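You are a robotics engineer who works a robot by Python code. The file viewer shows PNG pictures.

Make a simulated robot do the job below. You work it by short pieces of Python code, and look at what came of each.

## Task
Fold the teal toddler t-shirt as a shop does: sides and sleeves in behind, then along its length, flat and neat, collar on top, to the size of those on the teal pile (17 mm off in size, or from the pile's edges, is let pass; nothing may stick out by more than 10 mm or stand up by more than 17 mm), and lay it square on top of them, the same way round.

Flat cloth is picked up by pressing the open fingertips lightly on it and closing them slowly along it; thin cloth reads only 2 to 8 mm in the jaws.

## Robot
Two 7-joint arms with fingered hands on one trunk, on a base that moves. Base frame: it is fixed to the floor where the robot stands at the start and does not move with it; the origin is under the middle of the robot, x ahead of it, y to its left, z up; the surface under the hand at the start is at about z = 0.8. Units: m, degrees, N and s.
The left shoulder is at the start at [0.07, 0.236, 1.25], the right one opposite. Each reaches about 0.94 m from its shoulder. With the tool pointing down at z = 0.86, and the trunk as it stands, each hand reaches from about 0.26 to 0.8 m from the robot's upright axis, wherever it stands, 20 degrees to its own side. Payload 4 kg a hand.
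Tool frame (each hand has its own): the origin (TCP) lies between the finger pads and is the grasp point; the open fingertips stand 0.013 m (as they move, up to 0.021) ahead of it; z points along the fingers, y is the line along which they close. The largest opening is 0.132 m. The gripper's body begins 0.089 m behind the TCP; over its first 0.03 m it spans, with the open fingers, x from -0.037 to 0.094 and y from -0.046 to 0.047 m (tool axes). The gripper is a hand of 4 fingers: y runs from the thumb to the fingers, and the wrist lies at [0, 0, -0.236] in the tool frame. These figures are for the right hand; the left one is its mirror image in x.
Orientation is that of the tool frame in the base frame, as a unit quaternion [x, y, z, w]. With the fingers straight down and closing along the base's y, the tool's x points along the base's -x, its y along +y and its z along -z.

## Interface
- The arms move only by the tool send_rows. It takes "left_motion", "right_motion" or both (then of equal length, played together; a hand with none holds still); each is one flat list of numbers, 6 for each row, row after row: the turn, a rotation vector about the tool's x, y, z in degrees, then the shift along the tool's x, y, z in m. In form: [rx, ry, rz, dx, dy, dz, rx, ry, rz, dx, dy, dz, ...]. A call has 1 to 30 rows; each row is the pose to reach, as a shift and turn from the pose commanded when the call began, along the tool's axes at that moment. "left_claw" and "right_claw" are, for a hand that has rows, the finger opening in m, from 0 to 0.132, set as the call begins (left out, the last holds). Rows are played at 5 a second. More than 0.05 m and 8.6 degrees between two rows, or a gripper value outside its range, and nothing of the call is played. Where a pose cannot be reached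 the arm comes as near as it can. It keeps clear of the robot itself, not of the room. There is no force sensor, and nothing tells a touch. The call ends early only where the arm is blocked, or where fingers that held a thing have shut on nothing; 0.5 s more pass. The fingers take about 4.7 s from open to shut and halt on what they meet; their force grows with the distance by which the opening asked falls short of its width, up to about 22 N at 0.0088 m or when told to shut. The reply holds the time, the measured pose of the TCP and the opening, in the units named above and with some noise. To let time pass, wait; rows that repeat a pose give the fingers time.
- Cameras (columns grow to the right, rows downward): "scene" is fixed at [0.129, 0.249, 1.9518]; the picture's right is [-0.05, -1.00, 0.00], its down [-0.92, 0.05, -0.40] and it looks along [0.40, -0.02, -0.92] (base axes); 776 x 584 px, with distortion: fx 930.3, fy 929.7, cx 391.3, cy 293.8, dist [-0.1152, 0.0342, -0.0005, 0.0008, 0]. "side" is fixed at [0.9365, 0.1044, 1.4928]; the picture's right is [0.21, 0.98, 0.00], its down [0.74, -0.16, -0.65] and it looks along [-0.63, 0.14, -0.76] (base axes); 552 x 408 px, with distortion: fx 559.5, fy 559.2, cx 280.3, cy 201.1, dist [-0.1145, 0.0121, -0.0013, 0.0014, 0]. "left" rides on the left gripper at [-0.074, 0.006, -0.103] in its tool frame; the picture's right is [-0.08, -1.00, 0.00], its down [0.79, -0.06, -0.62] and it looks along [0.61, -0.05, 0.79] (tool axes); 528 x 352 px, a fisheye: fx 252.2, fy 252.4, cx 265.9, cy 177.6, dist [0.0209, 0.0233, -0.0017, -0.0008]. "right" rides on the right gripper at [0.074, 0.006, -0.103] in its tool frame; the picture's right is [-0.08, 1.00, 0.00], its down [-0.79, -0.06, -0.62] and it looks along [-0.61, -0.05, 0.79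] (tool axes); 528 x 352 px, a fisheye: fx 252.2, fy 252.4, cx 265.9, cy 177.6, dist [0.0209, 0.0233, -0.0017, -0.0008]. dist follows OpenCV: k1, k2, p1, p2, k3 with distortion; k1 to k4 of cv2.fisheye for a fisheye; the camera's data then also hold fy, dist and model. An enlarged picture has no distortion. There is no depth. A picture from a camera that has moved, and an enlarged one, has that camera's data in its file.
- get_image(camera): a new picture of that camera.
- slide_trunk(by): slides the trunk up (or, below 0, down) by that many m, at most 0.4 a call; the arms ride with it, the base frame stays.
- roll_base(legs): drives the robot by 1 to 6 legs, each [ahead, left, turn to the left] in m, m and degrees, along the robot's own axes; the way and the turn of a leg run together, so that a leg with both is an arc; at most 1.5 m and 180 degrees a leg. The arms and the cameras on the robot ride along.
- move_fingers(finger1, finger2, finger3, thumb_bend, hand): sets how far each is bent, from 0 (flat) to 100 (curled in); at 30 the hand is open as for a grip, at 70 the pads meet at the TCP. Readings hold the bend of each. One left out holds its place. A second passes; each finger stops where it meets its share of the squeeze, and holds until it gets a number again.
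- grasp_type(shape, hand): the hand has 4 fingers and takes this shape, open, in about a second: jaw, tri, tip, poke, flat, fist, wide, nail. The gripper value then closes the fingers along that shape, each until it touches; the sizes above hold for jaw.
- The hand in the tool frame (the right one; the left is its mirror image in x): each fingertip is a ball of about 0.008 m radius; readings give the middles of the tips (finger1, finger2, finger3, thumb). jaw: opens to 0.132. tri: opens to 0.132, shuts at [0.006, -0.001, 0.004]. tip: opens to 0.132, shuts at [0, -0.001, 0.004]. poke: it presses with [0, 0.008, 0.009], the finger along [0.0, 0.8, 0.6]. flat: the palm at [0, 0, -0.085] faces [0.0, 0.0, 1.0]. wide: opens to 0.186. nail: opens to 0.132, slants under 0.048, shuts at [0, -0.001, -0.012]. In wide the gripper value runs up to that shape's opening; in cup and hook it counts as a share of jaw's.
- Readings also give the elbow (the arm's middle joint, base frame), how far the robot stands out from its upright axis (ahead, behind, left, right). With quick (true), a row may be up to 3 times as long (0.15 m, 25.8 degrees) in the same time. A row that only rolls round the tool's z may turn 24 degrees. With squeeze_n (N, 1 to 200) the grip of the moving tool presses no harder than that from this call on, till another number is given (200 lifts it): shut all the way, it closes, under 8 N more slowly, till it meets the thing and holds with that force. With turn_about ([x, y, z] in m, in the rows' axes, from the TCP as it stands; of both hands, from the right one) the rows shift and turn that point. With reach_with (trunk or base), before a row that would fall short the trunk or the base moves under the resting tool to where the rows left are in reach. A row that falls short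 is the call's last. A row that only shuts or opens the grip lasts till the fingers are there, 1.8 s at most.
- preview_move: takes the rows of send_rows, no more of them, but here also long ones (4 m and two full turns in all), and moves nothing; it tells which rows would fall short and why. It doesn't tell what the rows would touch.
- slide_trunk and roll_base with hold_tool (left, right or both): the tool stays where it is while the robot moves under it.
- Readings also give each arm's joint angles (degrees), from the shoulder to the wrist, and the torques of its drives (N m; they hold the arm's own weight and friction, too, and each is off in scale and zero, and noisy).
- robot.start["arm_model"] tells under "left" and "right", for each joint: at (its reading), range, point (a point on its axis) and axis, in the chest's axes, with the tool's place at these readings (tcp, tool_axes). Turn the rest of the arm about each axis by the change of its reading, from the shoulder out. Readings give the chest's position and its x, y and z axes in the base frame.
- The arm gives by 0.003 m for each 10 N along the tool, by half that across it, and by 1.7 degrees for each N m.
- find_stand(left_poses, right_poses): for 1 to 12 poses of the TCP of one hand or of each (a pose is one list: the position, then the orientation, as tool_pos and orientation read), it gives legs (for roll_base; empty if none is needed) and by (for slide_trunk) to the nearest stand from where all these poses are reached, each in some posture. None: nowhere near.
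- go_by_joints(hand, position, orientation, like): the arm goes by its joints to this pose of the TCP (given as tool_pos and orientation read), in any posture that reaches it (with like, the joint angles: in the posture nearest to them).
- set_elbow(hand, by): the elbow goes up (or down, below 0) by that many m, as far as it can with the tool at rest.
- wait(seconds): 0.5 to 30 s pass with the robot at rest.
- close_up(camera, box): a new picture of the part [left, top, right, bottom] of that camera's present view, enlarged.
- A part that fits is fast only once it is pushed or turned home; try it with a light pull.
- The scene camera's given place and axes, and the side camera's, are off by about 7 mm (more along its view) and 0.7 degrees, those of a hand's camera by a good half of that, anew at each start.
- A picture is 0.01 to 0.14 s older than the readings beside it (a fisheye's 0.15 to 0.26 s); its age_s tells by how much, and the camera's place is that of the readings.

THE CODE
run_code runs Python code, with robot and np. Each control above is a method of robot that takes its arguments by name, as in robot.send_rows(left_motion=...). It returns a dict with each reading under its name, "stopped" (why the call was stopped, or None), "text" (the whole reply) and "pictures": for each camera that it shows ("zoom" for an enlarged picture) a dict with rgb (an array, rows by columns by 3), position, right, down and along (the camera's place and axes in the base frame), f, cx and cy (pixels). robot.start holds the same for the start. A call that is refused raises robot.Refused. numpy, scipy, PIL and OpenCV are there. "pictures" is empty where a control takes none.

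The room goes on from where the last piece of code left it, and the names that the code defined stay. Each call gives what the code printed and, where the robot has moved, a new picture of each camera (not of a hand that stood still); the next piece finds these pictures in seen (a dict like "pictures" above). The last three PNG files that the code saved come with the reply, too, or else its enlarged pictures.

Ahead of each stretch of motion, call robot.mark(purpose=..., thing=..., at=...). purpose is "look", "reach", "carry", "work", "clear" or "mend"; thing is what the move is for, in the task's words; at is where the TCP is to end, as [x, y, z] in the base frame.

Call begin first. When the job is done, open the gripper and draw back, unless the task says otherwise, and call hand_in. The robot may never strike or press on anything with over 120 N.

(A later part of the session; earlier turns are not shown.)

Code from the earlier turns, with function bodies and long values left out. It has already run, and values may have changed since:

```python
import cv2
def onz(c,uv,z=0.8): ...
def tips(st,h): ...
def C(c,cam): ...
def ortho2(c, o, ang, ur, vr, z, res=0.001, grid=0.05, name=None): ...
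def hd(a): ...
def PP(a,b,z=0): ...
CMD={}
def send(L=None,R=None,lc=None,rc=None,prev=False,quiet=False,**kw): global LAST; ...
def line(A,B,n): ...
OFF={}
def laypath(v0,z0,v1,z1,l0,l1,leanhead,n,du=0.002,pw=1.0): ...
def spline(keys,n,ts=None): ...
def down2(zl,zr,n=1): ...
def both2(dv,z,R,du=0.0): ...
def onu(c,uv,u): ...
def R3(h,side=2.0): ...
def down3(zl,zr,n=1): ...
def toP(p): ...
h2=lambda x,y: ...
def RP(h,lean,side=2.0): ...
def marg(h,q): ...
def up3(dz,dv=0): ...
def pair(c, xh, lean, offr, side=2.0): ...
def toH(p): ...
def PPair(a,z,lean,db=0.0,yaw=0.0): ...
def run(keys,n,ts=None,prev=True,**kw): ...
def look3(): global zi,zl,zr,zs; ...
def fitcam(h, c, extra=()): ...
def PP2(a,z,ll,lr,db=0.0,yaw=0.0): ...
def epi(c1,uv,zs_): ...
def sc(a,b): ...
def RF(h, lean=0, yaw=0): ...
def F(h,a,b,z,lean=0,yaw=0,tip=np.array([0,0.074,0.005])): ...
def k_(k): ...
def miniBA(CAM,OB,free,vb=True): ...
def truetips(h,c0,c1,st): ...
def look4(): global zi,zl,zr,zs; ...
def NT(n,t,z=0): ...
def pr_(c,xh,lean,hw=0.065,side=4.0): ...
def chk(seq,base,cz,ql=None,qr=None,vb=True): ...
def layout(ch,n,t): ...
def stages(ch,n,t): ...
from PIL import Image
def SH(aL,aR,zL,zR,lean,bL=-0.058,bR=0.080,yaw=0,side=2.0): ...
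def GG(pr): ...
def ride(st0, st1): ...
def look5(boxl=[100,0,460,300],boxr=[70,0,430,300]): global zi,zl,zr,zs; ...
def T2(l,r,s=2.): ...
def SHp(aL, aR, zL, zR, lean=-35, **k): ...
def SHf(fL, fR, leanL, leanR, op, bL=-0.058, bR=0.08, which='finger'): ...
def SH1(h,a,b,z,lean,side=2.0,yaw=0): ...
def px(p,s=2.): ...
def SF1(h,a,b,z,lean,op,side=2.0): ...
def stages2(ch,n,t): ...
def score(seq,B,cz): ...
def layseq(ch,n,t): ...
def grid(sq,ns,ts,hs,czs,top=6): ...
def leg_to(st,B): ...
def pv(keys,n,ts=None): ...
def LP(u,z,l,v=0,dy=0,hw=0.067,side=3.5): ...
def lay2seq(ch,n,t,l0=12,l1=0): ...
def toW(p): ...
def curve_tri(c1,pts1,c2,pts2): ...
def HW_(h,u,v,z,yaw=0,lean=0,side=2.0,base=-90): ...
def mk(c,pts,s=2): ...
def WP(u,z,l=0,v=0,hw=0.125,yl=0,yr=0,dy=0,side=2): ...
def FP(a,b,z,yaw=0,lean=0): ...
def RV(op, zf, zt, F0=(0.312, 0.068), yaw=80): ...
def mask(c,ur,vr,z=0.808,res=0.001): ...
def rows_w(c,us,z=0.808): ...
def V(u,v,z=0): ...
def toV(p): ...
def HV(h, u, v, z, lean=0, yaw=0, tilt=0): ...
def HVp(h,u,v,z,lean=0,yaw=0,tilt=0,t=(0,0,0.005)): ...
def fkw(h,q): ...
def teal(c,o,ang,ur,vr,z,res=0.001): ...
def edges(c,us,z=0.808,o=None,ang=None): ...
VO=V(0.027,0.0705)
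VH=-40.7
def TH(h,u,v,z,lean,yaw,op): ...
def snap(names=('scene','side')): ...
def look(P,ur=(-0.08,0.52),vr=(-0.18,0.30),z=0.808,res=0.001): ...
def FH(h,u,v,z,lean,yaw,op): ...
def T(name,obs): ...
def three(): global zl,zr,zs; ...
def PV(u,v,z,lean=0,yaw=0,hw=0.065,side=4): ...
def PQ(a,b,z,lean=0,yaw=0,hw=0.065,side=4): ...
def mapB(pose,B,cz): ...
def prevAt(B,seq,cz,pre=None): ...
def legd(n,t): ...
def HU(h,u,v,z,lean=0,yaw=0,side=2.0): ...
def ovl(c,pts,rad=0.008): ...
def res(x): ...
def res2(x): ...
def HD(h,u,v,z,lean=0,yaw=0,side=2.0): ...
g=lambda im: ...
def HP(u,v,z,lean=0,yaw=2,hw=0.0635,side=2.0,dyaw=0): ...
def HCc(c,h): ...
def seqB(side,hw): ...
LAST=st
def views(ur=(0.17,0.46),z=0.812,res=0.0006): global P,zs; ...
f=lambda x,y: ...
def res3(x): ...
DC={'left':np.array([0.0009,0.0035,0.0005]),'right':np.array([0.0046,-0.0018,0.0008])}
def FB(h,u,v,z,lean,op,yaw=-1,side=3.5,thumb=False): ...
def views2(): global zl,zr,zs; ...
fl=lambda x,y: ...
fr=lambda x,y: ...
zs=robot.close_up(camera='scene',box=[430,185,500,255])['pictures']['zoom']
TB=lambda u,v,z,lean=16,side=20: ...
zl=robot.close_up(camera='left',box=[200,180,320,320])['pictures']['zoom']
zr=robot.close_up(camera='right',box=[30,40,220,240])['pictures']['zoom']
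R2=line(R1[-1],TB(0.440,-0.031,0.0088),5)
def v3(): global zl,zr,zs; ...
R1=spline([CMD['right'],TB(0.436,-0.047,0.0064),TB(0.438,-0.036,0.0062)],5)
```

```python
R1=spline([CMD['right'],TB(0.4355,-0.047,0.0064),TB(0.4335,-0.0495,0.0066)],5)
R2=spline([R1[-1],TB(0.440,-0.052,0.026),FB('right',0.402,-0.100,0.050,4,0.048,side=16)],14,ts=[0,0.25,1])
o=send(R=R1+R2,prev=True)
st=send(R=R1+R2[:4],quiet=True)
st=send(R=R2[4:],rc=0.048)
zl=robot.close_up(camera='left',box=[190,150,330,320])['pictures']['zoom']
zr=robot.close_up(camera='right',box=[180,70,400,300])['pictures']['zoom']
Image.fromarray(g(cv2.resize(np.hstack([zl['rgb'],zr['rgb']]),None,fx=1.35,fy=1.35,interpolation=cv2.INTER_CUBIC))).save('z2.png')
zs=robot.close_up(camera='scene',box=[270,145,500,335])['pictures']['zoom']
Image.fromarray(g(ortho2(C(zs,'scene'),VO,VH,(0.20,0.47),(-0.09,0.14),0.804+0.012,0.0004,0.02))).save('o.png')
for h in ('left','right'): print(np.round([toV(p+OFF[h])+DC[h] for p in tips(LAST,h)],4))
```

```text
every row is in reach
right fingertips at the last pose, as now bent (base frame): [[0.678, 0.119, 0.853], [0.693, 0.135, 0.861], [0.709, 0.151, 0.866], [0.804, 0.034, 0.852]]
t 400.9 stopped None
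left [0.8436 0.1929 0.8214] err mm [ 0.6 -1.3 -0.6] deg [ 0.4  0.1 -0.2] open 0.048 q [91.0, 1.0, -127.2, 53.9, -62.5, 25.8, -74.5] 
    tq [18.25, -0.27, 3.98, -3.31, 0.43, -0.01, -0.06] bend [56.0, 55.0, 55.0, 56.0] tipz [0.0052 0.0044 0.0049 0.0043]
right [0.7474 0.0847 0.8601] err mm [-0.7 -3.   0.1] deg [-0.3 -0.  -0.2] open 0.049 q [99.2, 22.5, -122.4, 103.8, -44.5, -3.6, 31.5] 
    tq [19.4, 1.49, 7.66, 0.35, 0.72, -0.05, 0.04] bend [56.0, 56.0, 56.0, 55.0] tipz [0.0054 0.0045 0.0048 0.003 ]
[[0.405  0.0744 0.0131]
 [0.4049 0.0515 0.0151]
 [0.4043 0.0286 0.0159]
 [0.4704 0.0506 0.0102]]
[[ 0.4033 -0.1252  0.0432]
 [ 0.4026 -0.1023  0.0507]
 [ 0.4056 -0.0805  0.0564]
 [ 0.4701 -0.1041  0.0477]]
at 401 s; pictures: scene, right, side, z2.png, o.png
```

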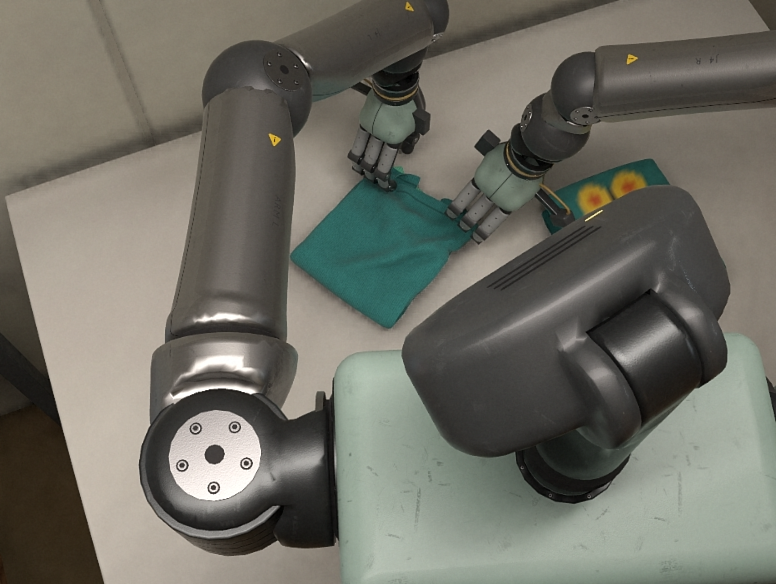

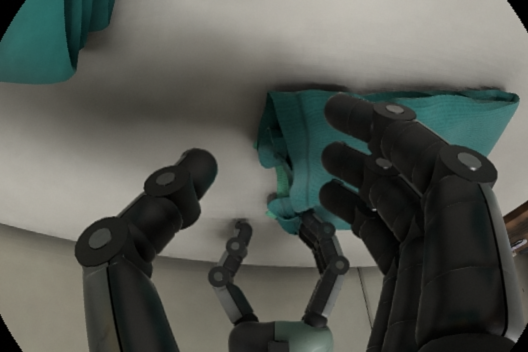

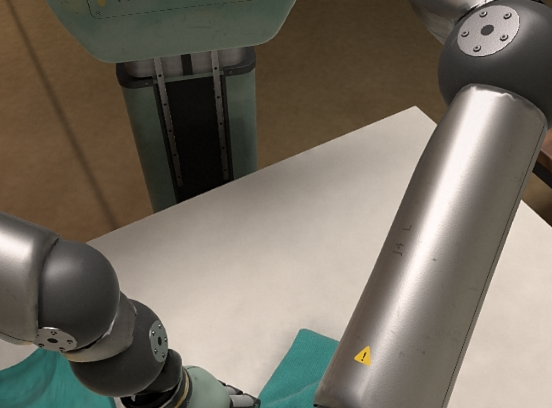

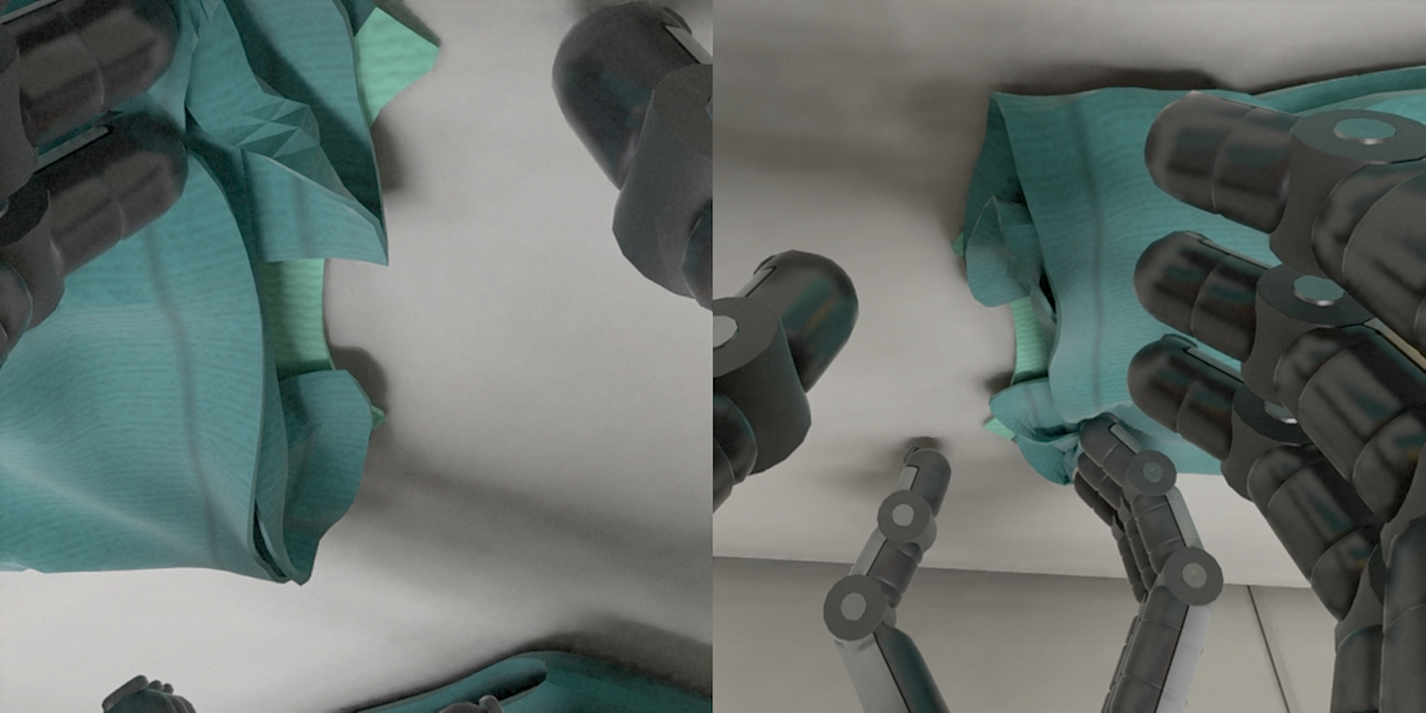

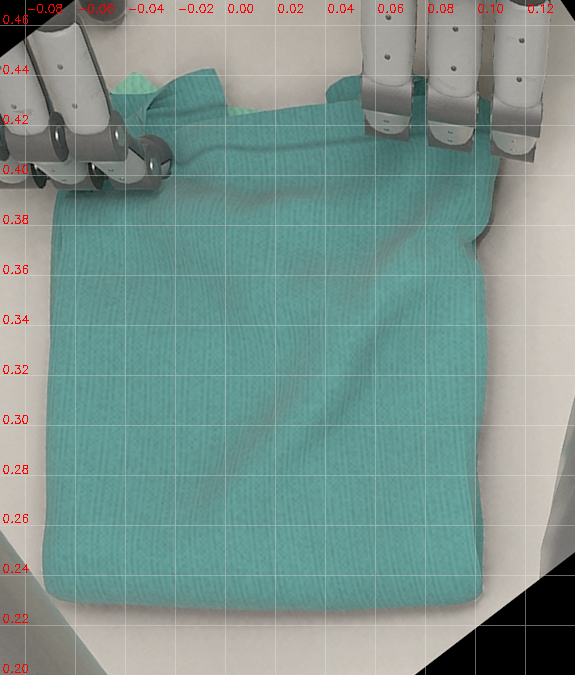

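```python
op=0.048
L1=line(CMD['left'],FB('left',0.402,0.056,0.040,4,op),6);R1=line(CMD['right'],FB('right',0.402,-0.101,0.020,4,op,side=16),6)
L2=[L1[-1]]*6;R2=line(R1[-1],FB('right',0.401,-0.081,0.020,4,op,side=16),6)
o=send(L1+L2,R1+R2,prev=True)
if 'every row' in o['text']:
    st=send(L1+L2,R1+R2)
    views2()
    Image.fromarray(g(ortho2(C(zs,'scene'),VO,VH,(0.20,0.47),(-0.09,0.14),0.804+0.012,0.0004,0.02))).save('z1.png')
    for h in ('left','right'): print(np.round([toV(p+OFF[h])+DC[h] for p in tips(LAST,h)],4))
```

```text
every row is in reach
left fingertips at the last pose, as now bent (base frame): [[0.836, 0.235, 0.842], [0.821, 0.218, 0.843], [0.806, 0.201, 0.844], [0.87, 0.174, 0.839]]
right fingertips at the last pose, as now bent (base frame): [[0.722, 0.105, 0.821], [0.736, 0.122, 0.828], [0.752, 0.137, 0.834], [0.785, 0.077, 0.825]]
t 404.3 stopped None
left [0.8454 0.1965 0.8452] err mm [ 0.6 -1.4 -1.8] deg [ 0.3 -0.1 -0.1] open 0.0471 q [93.1, 2.4, -126.2, 56.3, -63.5, 25.7, -74.3] 
    tq [20.01, 0.55, 4.36, -3.38, -0.17, -0.02, -0.04] bend [56.0, 55.0, 55.0, 56.0] tipz [0.0052 0.0059 0.0066 0.0043]
right [0.7595 0.0994 0.8299] err mm [-0.2 -3.4 -0.1] deg [-0.3  0.  -0.3] open 0.049 q [94.7, 18.6, -123.4, 97.1, -42.1, -4.0, 29.4] 
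    tq [19.76, 1.5, 7.82, 0.58, 0.9, 0.01, 0.01] bend [56.0, 56.0, 56.0, 55.0] tipz [0.0052 0.0045 0.0046 0.003 ]
[[0.404  0.0782 0.0367]
 [0.4032 0.0555 0.0373]
 [0.4032 0.0325 0.0379]
 [0.4695 0.0546 0.0342]]
[[ 0.4022 -0.1048  0.0136]
 [ 0.4022 -0.0832  0.0205]
 [ 0.4036 -0.0614  0.0265]
 [ 0.4697 -0.0851  0.0174]]
at 404 s; pictures: scene, right, left, side, z2.png, z1.png
```

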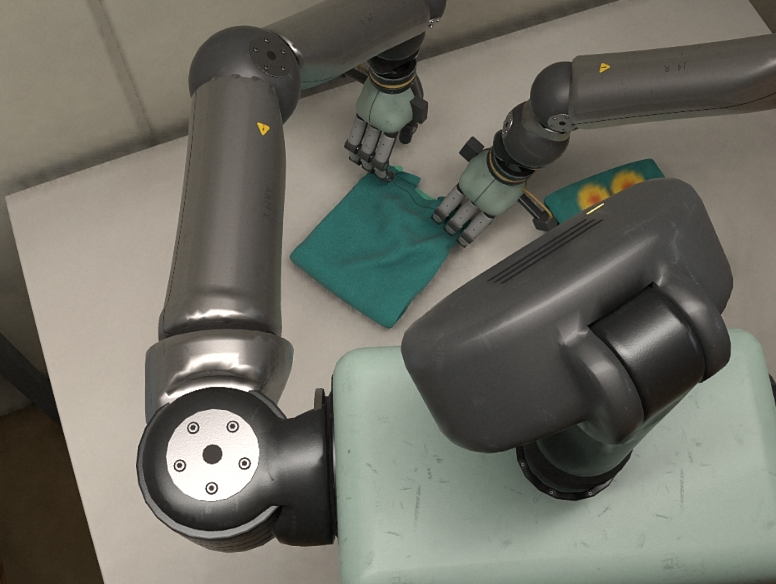

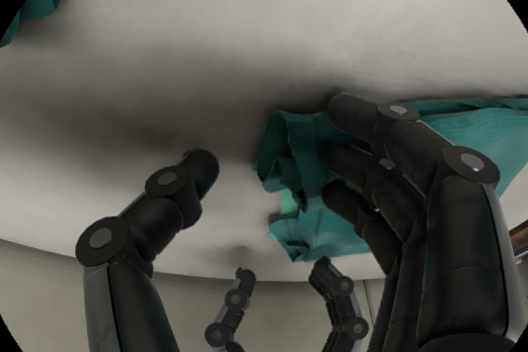

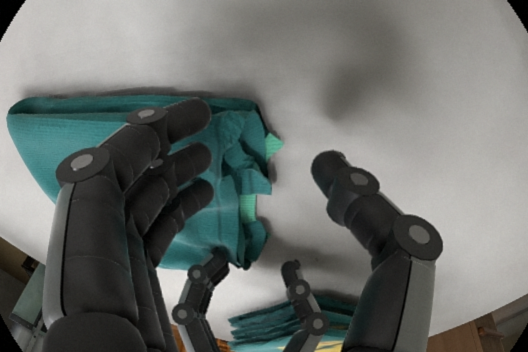

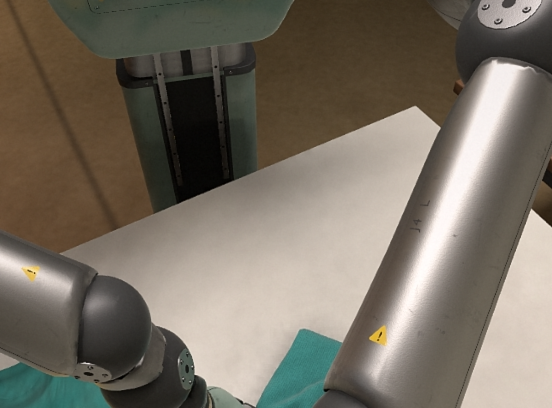

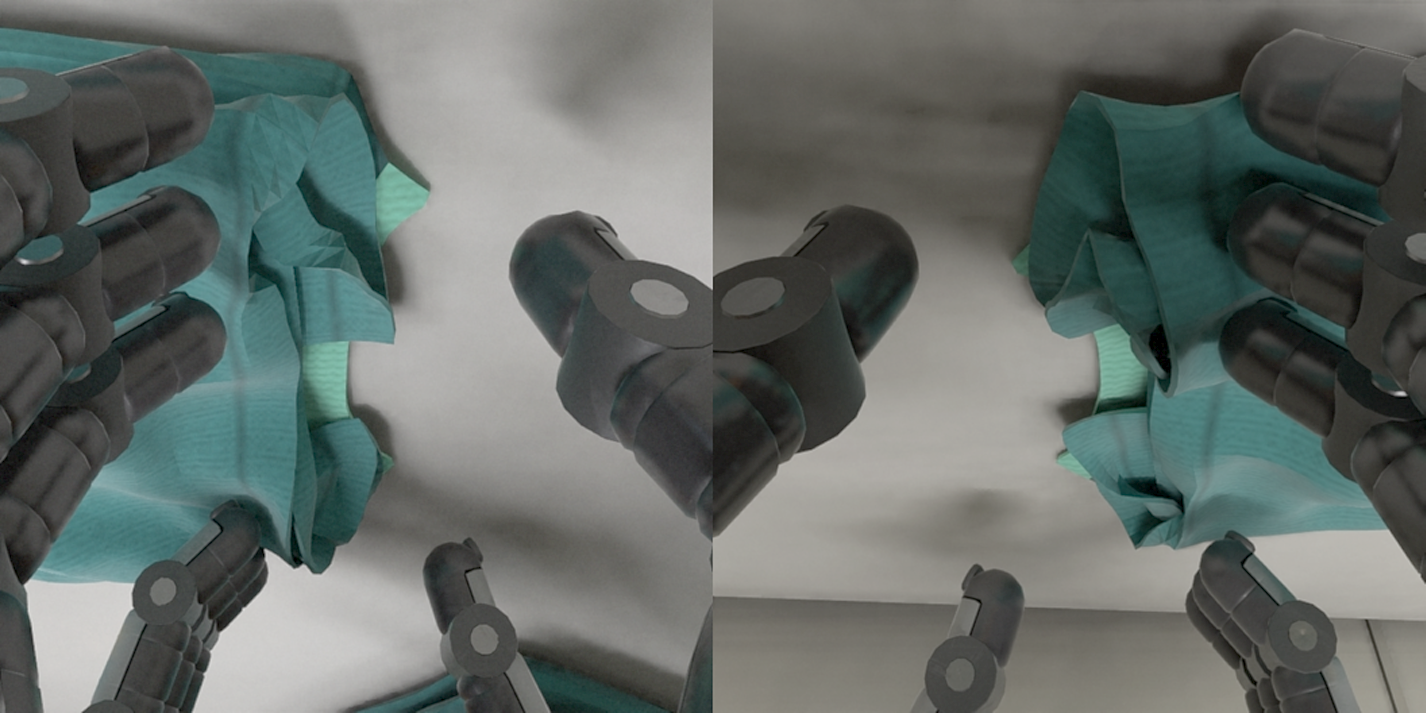

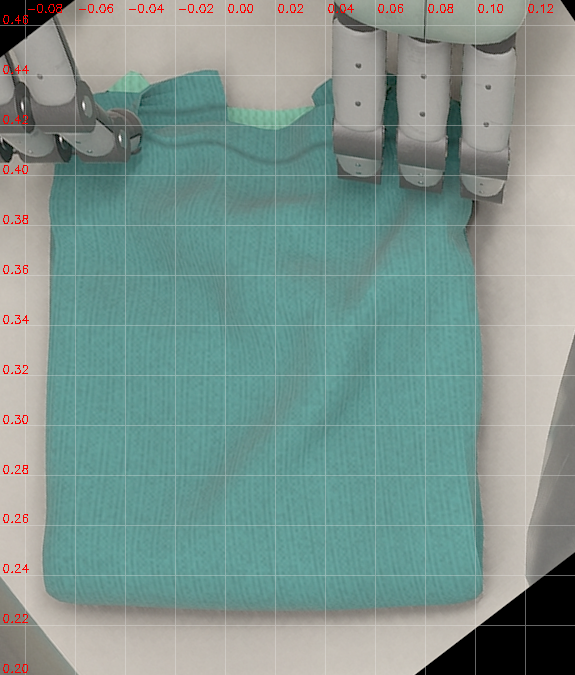

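```python
robot.mark(purpose='reach',thing='teal t-shirt: open end, hem and shoulders together',at=V(0.43,-0.015,0.016).tolist())
op=0.048
keys=[(FB('left',0.398,0.054,0.028,6,op),FB('right',0.399,-0.081,0.019,7,op,side=8)),
      (FB('left',0.397,0.053,0.0150,6.5,op),FB('right',0.397,-0.081,0.0135,8.5,op,side=4))]
st=run(keys,6)
views2()
for h in ('left','right'): print(np.round([toV(p+OFF[h])+DC[h] for p in tips(LAST,h)],4))
```

```text
t 406.0 stopped None
left [0.8396 0.1975 0.8198] err mm [ 0.5 -1.4 -0.8] deg [ 0.4 -0.1 -0.3] open 0.0474 q [89.7, -1.4, -129.2, 50.0, -63.9, 28.4, -75.9] 
    tq [18.34, -1.16, 3.32, -3.74, -0.02, 0.31, -0.1] bend [56.0, 55.0, 55.0, 56.0] tipz [0.0052 0.005  0.0066 0.0043]
right [0.7579 0.1027 0.8225] err mm [ 0.5 -3.4  1.4] deg [-0.3 -0.  -0.7] open 0.0487 q [93.8, 10.2, -123.2, 83.2, -50.7, 12.7, 27.9] 
    tq [18.9, 0.26, 6.73, -0.1, 0.68, 0.42, 0.02] bend [56.0, 56.0, 56.0, 55.0] tipz [0.0052 0.0045 0.0046 0.003 ]
[[0.3989 0.0753 0.0128]
 [0.3977 0.0522 0.0144]
 [0.398  0.0296 0.0139]
 [0.4641 0.0515 0.0073]]
[[ 0.3987 -0.105   0.0131]
 [ 0.3988 -0.0825  0.0154]
 [ 0.4001 -0.0599  0.0167]
 [ 0.4657 -0.0845  0.0072]]
at 406 s; pictures: scene, right, left, side, z2.png, z1.png
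```

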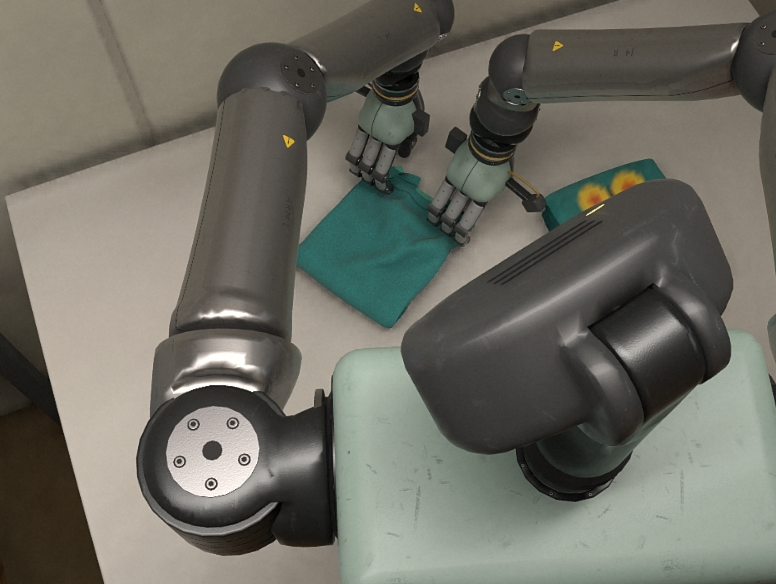

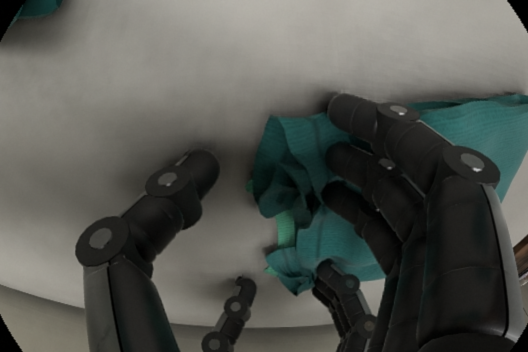

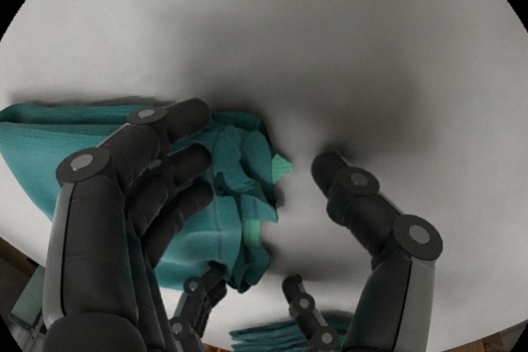

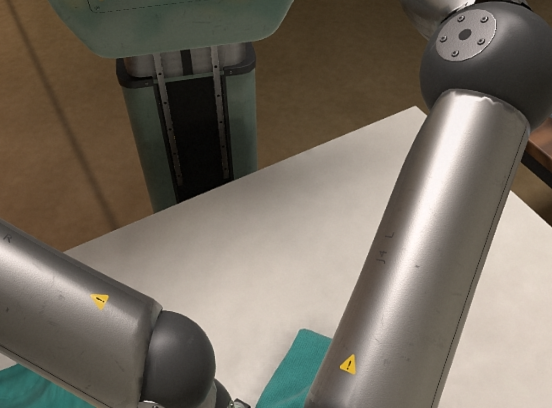

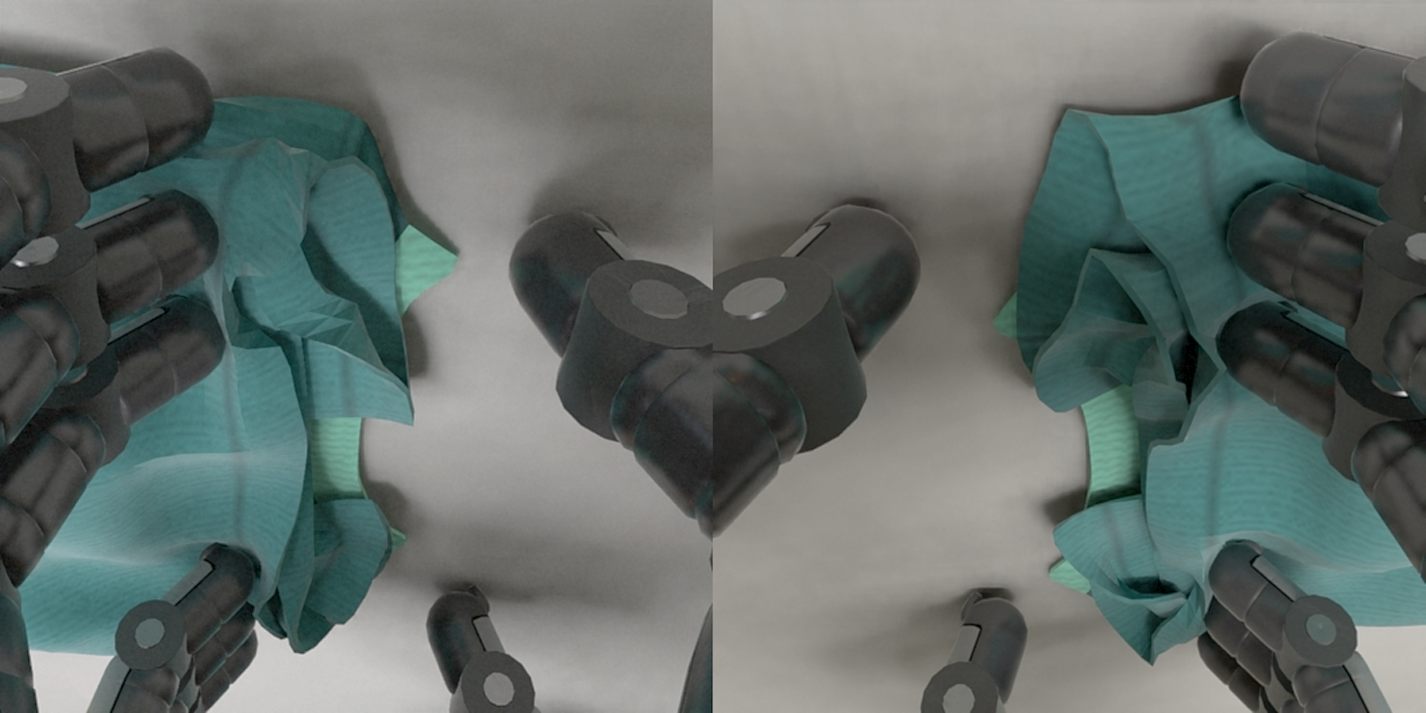

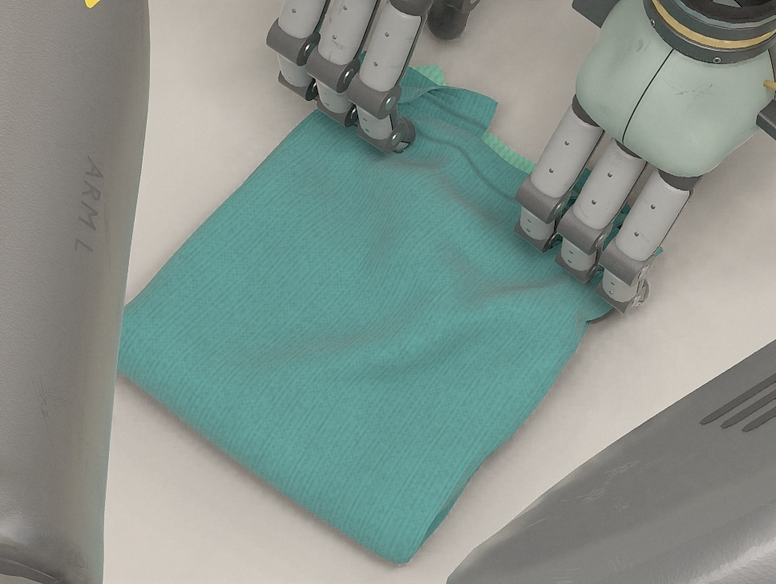

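```python
robot.mark(purpose='carry',thing='folded teal t-shirt',at=PP(-0.10,0,0.03).tolist())
L=[];R=[]
for k in range(1,11):
    o_=max(0.005,0.048-0.0056*k);s_=(0.048-o_)/0.043
    ll=6.5+s_*6;lr=8.5+s_*8
    L.append(FB('left',0.397+(o_+0.017)*np.cos(np.radians(ll)),0.052,0.0080,ll,o_,thumb=True))
    R.append(FB('right',0.397+(o_+0.017)*np.cos(np.radians(lr)),-0.082,0.0052,lr,o_,side=4,thumb=True))
print([np.round((L[0][0]-CMD['left'][0])*1000,1),np.round((R[0][0]-CMD['right'][0])*1000,1)])
o=send(L,R,prev=True)
if 'every row' in o['text']:
    st=send(L,R,lc=0.002,rc=0.002)
    views2()
    for h in ('left','right'): print(np.round([toV(p+OFF[h])+DC[h] for p in tips(LAST,h)],4),LAST[h+'_fingertips'])
```

```text
[array([-2.2,  1.9, -0.5]), array([-2.1,  2. ,  0.4])]
every row is in reach
left fingertips at the last pose, as now bent (base frame): [[0.814, 0.25, 0.818], [0.799, 0.233, 0.82], [0.784, 0.215, 0.821], [0.846, 0.19, 0.806]]
right fingertips at the last pose, as now bent (base frame): [[0.702, 0.121, 0.823], [0.717, 0.138, 0.824], [0.733, 0.155, 0.826], [0.765, 0.095, 0.807]]
t 408.8 stopped None
left [0.8232 0.2116 0.8205] err mm [ 0.4 -0.9  1.8] deg [ 0.4 -0.1 -0.2] open 0.0 q [88.9, -5.6, -134.3, 44.5, -68.5, 35.0, -78.9] 
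    tq [16.05, -1.12, 2.31, -3.88, 0.37, -0.03, -0.07] bend [73.0, 68.0, 70.0, 70.0] tipz [0.0056 0.0067 0.0057 0.0046]
right [0.7412 0.117  0.8233] err mm [-0.1 -2.7  3.6] deg [-0.2 -0.2 -0.1] open 0.0 q [91.6, 11.9, -121.4, 81.4, -48.9, 19.0, 25.5] 
    tq [17.64, 0.97, 5.72, -0.19, 0.43, -0.09, 0.02] bend [72.0, 70.0, 71.0, 70.0] tipz [0.005  0.0068 0.0051 0.0055]
[[0.408  0.0746 0.0095]
 [0.3971 0.052  0.0121]
 [0.4007 0.0293 0.0134]
 [0.4187 0.0523 0.0093]] [[-0.0229, -0.0001, 0.0056], [-0.0001, 0.0107, 0.0067], [0.0226, 0.007, 0.0057], [-0.0007, -0.011, 0.0046]]
[[ 0.4062 -0.1056  0.0101]
 [ 0.402  -0.0834  0.0112]
 [ 0.405  -0.0611  0.0138]
 [ 0.4208 -0.0837  0.007 ]] [[0.0219, 0.0015, 0.005], [-0.0002, 0.0063, 0.0068], [-0.0227, 0.0046, 0.0051], [-0.0003, -0.0129, 0.0055]]
at 409 s; pictures: scene, right, left, side, z2.png, z1.png
```

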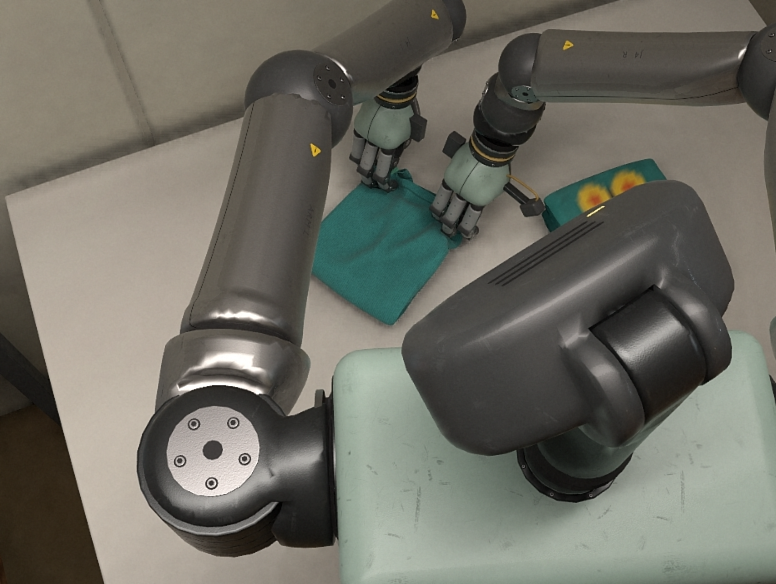

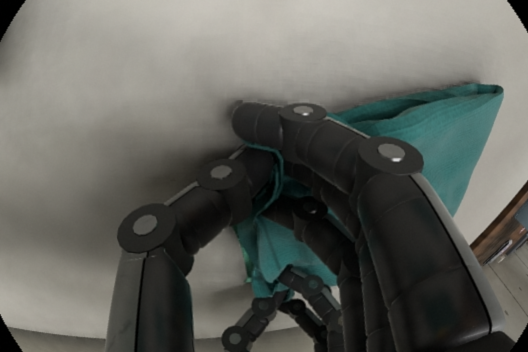

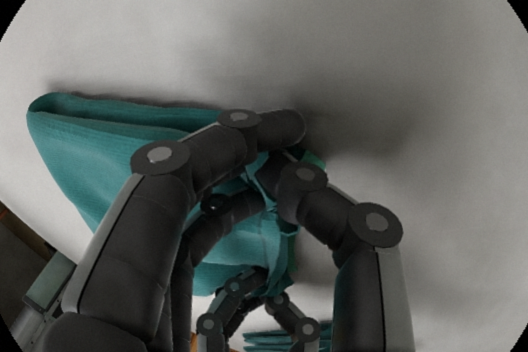

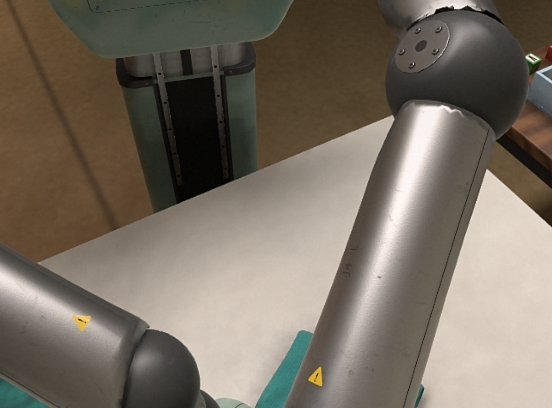

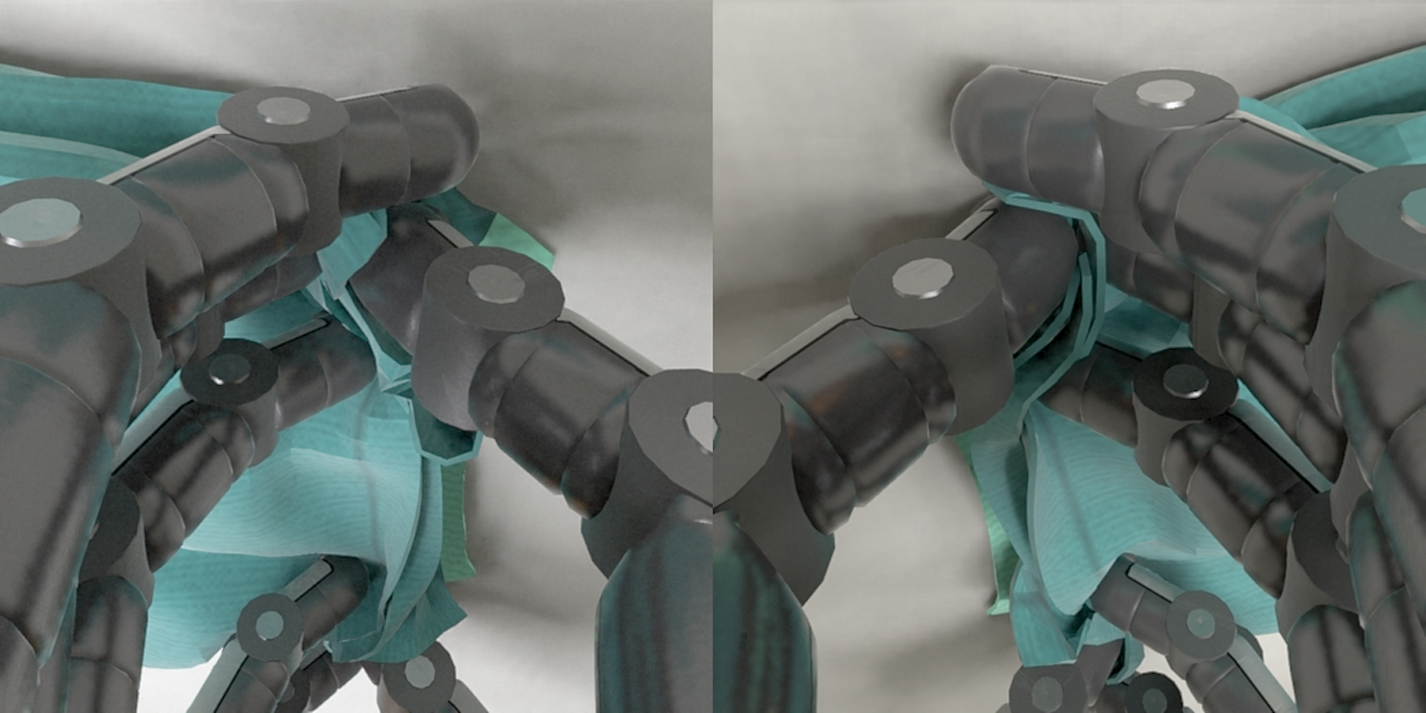

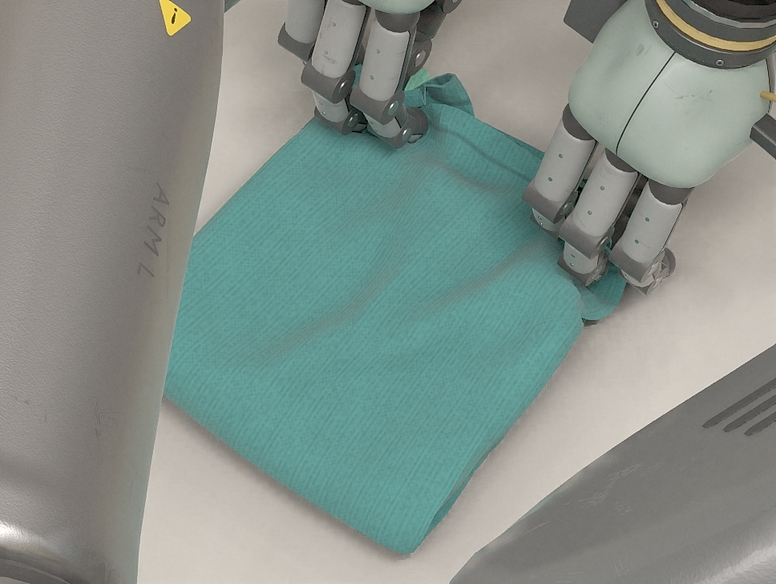

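```python
cl=HCc(zl,'left');print('far tip',np.round(toV(onz(cl,fl(553,258),0.806)[0]),4),'near tip',np.round(toV(onz(cl,fl(474,577),0.808)[0]),4))
def up(h,du,dv,dz): return (CMD[h][0]+du*hd(VH)+dv*hd(VH+90)+[0,0,dz],CMD[h][1])
keys=[(up('left',-0.008,0,0.028),up('right',-0.008,0,0.030))]
st=run(keys,5)
views2()
```

```text
far tip [0.4413 0.048  0.002 ] near tip [ 0.444 -0.063  0.004]
t 410.9 stopped None
left [0.8171 0.216  0.8453] err mm [ 0.4 -1.7 -1.4] deg [ 0.4 -0.2 -0.2] open 0.0 q [92.9, -1.4, -130.2, 53.0, -70.1, 31.7, -76.7] 
    tq [19.07, -0.12, 3.27, -4.4, -0.6, 0.08, -0.11] bend [77.0, 65.0, 74.0, 71.0] tipz [-0.0003  0.0071  0.0027  0.0024]
right [0.7352 0.1221 0.8497] err mm [ 0.  -2.9  0. ] deg [-0.3 -0.1 -0.2] open 0.0 q [94.1, 13.0, -119.3, 85.3, -51.1, 18.8, 27.8] 
    tq [20.19, 1.01, 7.61, -0.38, 0.52, 0.48, -0.04] bend [78.0, 68.0, 76.0, 70.0] tipz [-0.0005  0.0078  0.0016  0.0033]
at 411 s; pictures: scene, right, left, side, z2.png, z1.png
```

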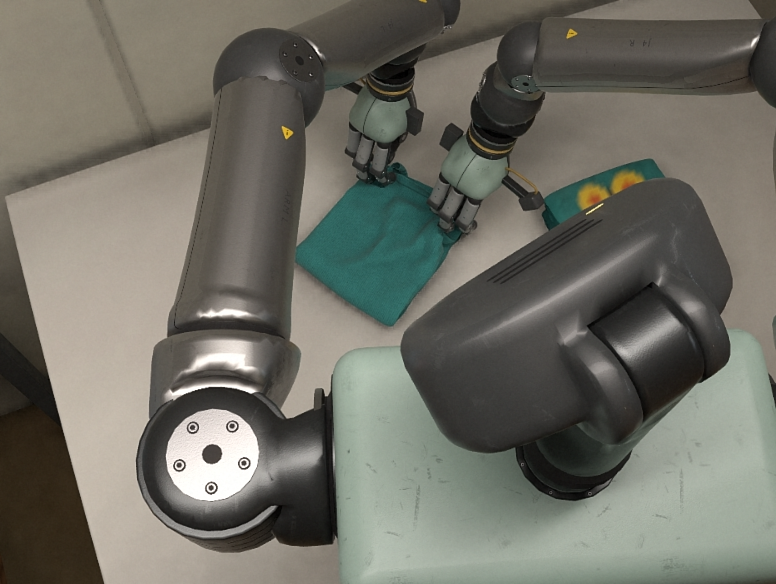

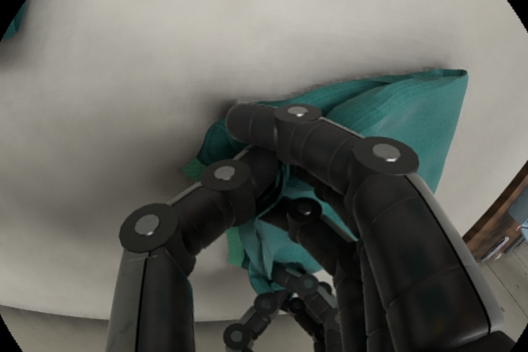

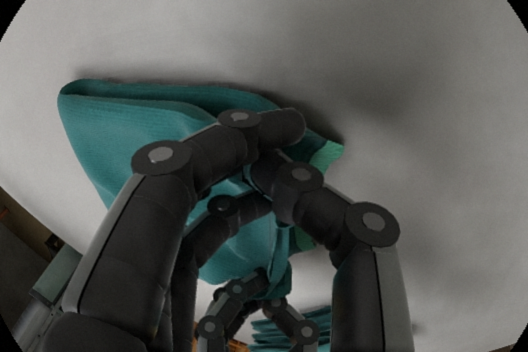

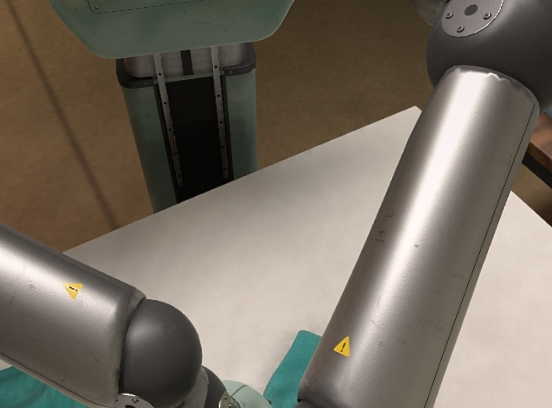

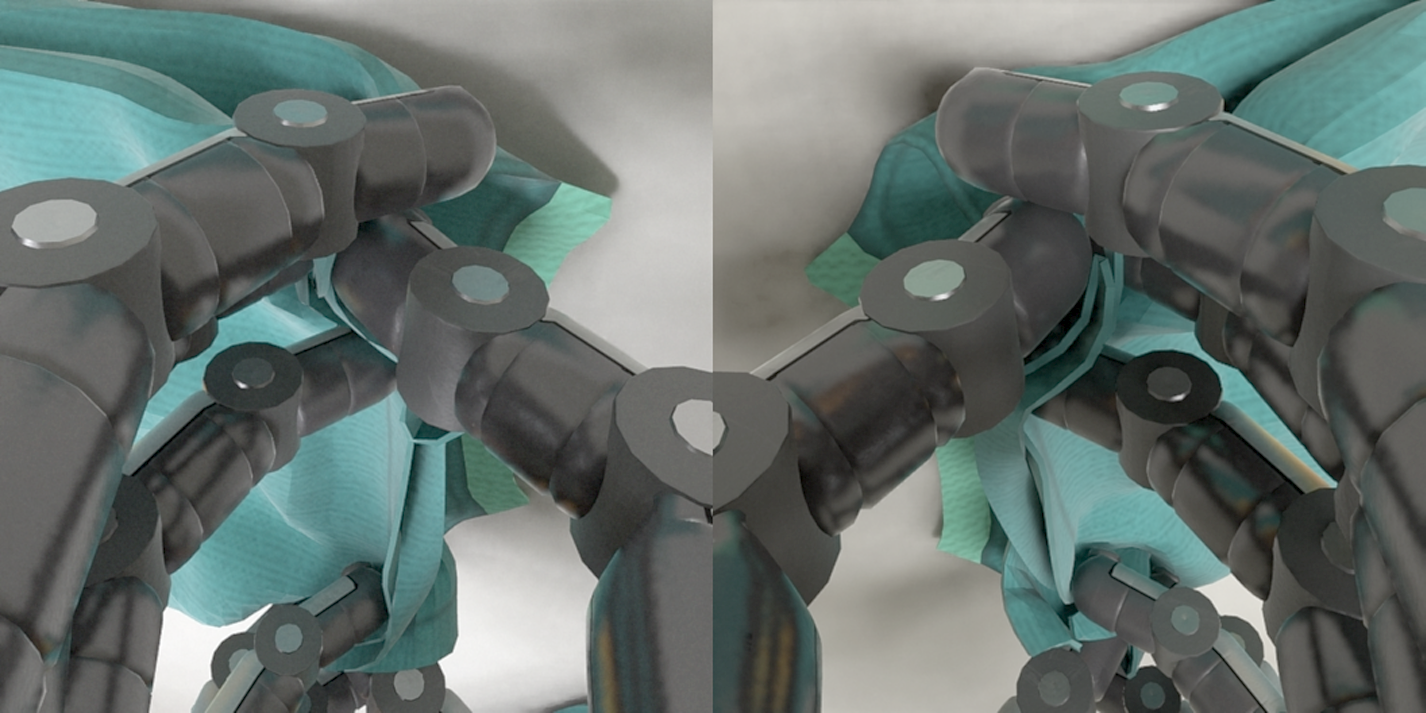

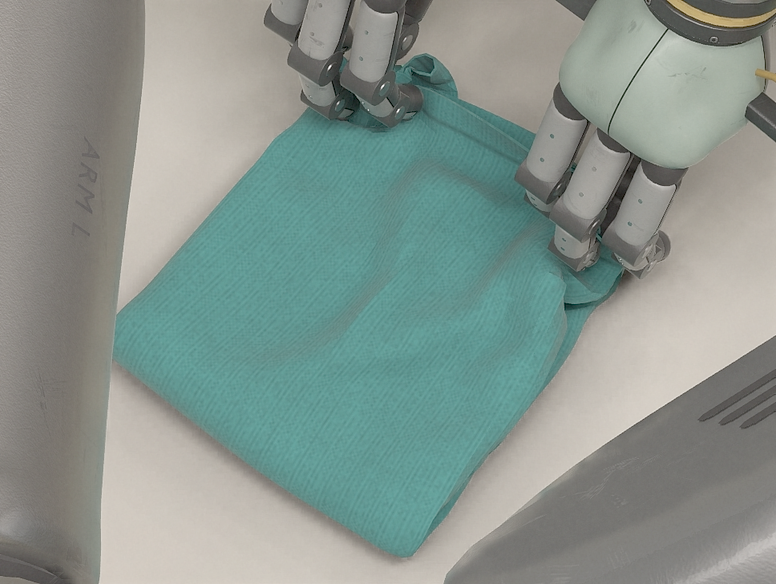

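```python
cl=HCc(zl,'left');cr=HCc(zr,'right')
T('far tip',[(cl,fl(612,198)),(cr,fr(940,549))])
T('far collar outer',[(cl,fl(560,181)),(cr,fr(982,563))])
T('near tip',[(cl,fl(530,503)),(cr,fr(805,268))])
T('near collar outer',[(cl,fl(487,514)),(cr,fr(847,233))])
for h in ('left','right'): print(np.round([toV(p+OFF[h])+DC[h] for p in tips(LAST,h)],4),LAST[h+'_fingertips'])
zl2=robot.close_up(camera='left',box=[40,60,360,280])['pictures']['zoom']
zr2=robot.close_up(camera='right',box=[170,50,490,290])['pictures']['zoom']
Image.fromarray(g(cv2.resize(np.hstack([zl2['rgb'],zr2['rgb']]),None,fx=1.35,fy=1.35,interpolation=cv2.INTER_CUBIC))).save('z3.png')
```

```text
far tip [0.4441 0.0492 0.0059] [array([2.1, 0.6]), array([ 1.3, -0.6])]
far collar outer [0.4328 0.0545 0.0119] [array([2. , 0.4]), array([ 1.2, -0.5])]
near tip [ 0.4498 -0.0639  0.0009] [array([0.4, 0.2]), array([ 0.6, -0.3])]
near collar outer [ 0.4384 -0.0715  0.0032] [array([1.3, 0.4]), array([ 1.9, -0.7])]
[[0.4112 0.0742 0.038 ]
 [0.3855 0.0511 0.0373]
 [0.4021 0.0283 0.0393]
 [0.4045 0.0516 0.0379]] [[-0.023, -0.0097, -0.0003], [0.0002, 0.0148, 0.0071], [0.023, -0.0014, 0.0027], [-0.0004, -0.0036, 0.0024]]
[[ 0.4101 -0.1076  0.0387]
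 [ 0.3906 -0.0834  0.0375]
 [ 0.4074 -0.0608  0.0409]
 [ 0.4076 -0.0841  0.0373]] [[0.0232, -0.0092, -0.0005], [-0.0001, 0.0097, 0.0078], [-0.0235, -0.005, 0.0016], [-0.0001, -0.0067, 0.0033]]
at 411 s; pictures: z3.png
```

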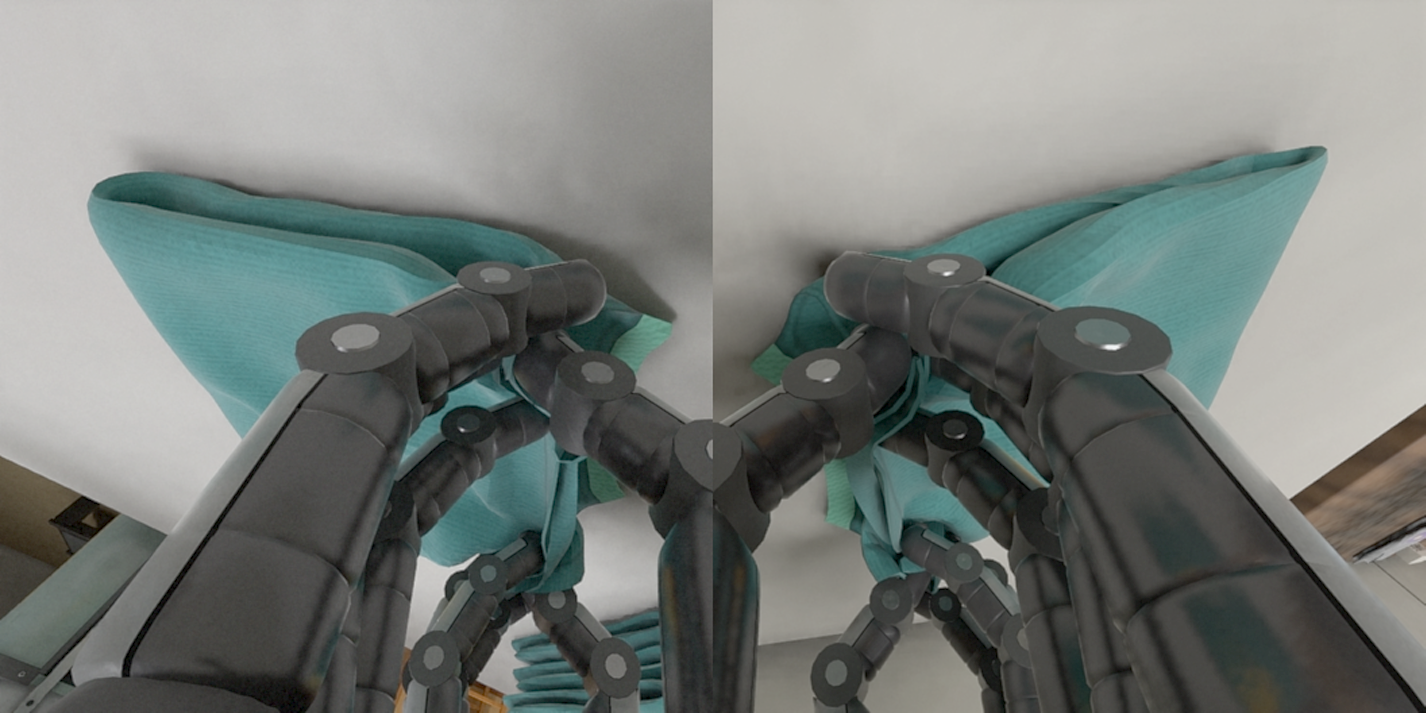

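```python
robot.mark(purpose='mend',thing='teal t-shirt: grip all layers of the open end anew',at=V(0.39,-0.015,0.03).tolist())
keys=[(up('left',0.004,0,-0.012),up('right',0.004,0,-0.012))]
st=run(keys,3,quiet=True)
L=[];R=[];n=20
l0=toV(tips(LAST,'left')[3]+OFF['left'])+DC['left'];r0=toV(tips(LAST,'right')[3]+OFF['right'])+DC['right'];print(l0,r0)
for k in range(1,n+1):
    o_=min(0.11,0.0056*k);s_=min(1,k/11)
    ut=0.410+(0.462-0.410)*s_;zt=0.026-0.002*s_
    ll=12.5+(14-12.5)*k/n-3*np.sin(np.pi*k/n);lr=16.5+(14-16.5)*min(1,k/8)
    L.append(FB('left',ut,0.054,zt+0.003*np.sin(np.pi*k/n),ll,o_,thumb=True))
    R.append(FB('right',ut,-0.082,zt,lr,o_,side=4,thumb=True))
print([np.round((L[0][0]-CMD['left'][0])*1000,1),np.round((R[0][0]-CMD['right'][0])*1000,1)])
o=send(L,R,prev=True)
if 'every row' in o['text']:
    st=send(L,R,lc=0.11,rc=0.11)
    def views3():
        global zs,zl,zr
        zl=robot.close_up(camera='left',box=[200,60,440,310])['pictures']['zoom']
        zr=robot.close_up(camera='right',box=[90,60,330,310])['pictures']['zoom']
        Image.fromarray(g(cv2.resize(np.hstack([zl['rgb'],zr['rgb']]),None,fx=1.35,fy=1.35,interpolation=cv2.INTER_CUBIC))).save('z2.png')
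        zs=robot.close_up(camera='scene',box=[270,145,500,335])['pictures']['zoom']
        Image.fromarray(g(ortho2(C(zs,'scene'),VO,VH,(0.20,0.47),(-0.09,0.14),0.804+0.012,0.0004,0.02))).save('z1.png')
        for h in ('left','right'): print(np.round([toV(p+OFF[h])+DC[h] for p in tips(LAST,h)],4))
    views3()
```

```text
[0.4079 0.0519 0.0259] [ 0.4118 -0.0844  0.0252]
[array([1.2, 1.6, 2.3]), array([ 0.2, -0.2,  2.6])]
every row is in reach
left fingertips at the last pose, as now bent (base frame): [[0.841, 0.23, 0.843], [0.807, 0.229, 0.843], [0.805, 0.2, 0.844], [0.822, 0.216, 0.843]]
right fingertips at the last pose, as now bent (base frame): [[0.727, 0.099, 0.848], [0.728, 0.13, 0.846], [0.755, 0.136, 0.849], [0.741, 0.118, 0.846]]
t 416.1 stopped None
left [0.8198 0.2176 0.8464] err mm [ 0.6 -1.8 -1.2] deg [ 0.2 -0.1 -0.1] open 0.11 q [92.0, -4.0, -132.8, 48.1, -71.4, 35.4, -79.0] 
    tq [19.79, 0.36, 3.2, -4.15, -0.65, 0.03, -0.03] bend [37.0, 37.0, 37.0, 37.0] tipz [0.006  0.0062 0.0041 0.0042]
right [0.7359 0.1222 0.8509] err mm [-0.4 -3.   0.1] deg [-0.3  0.3 -0.2] open 0.1082 q [94.9, 12.0, -119.9, 86.2, -51.4, 17.1, 29.1] 
    tq [20.27, 0.83, 7.88, -0.43, 0.66, 0.37, -0.04] bend [37.0, 37.0, 37.0, 38.0] tipz [0.0064 0.0052 0.0047 0.004 ]
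[[0.3395 0.0787 0.0504]
 [0.3405 0.0555 0.0513]
 [0.341  0.0324 0.0546]
 [0.4641 0.0533 0.0224]]
[[ 0.3388 -0.1048  0.0512]
 [ 0.34   -0.0823  0.0537]
 [ 0.3416 -0.0596  0.0554]
 [ 0.4648 -0.0842  0.0239]]
at 416 s; pictures: scene, right, left, side, z2.png, z1.png
```

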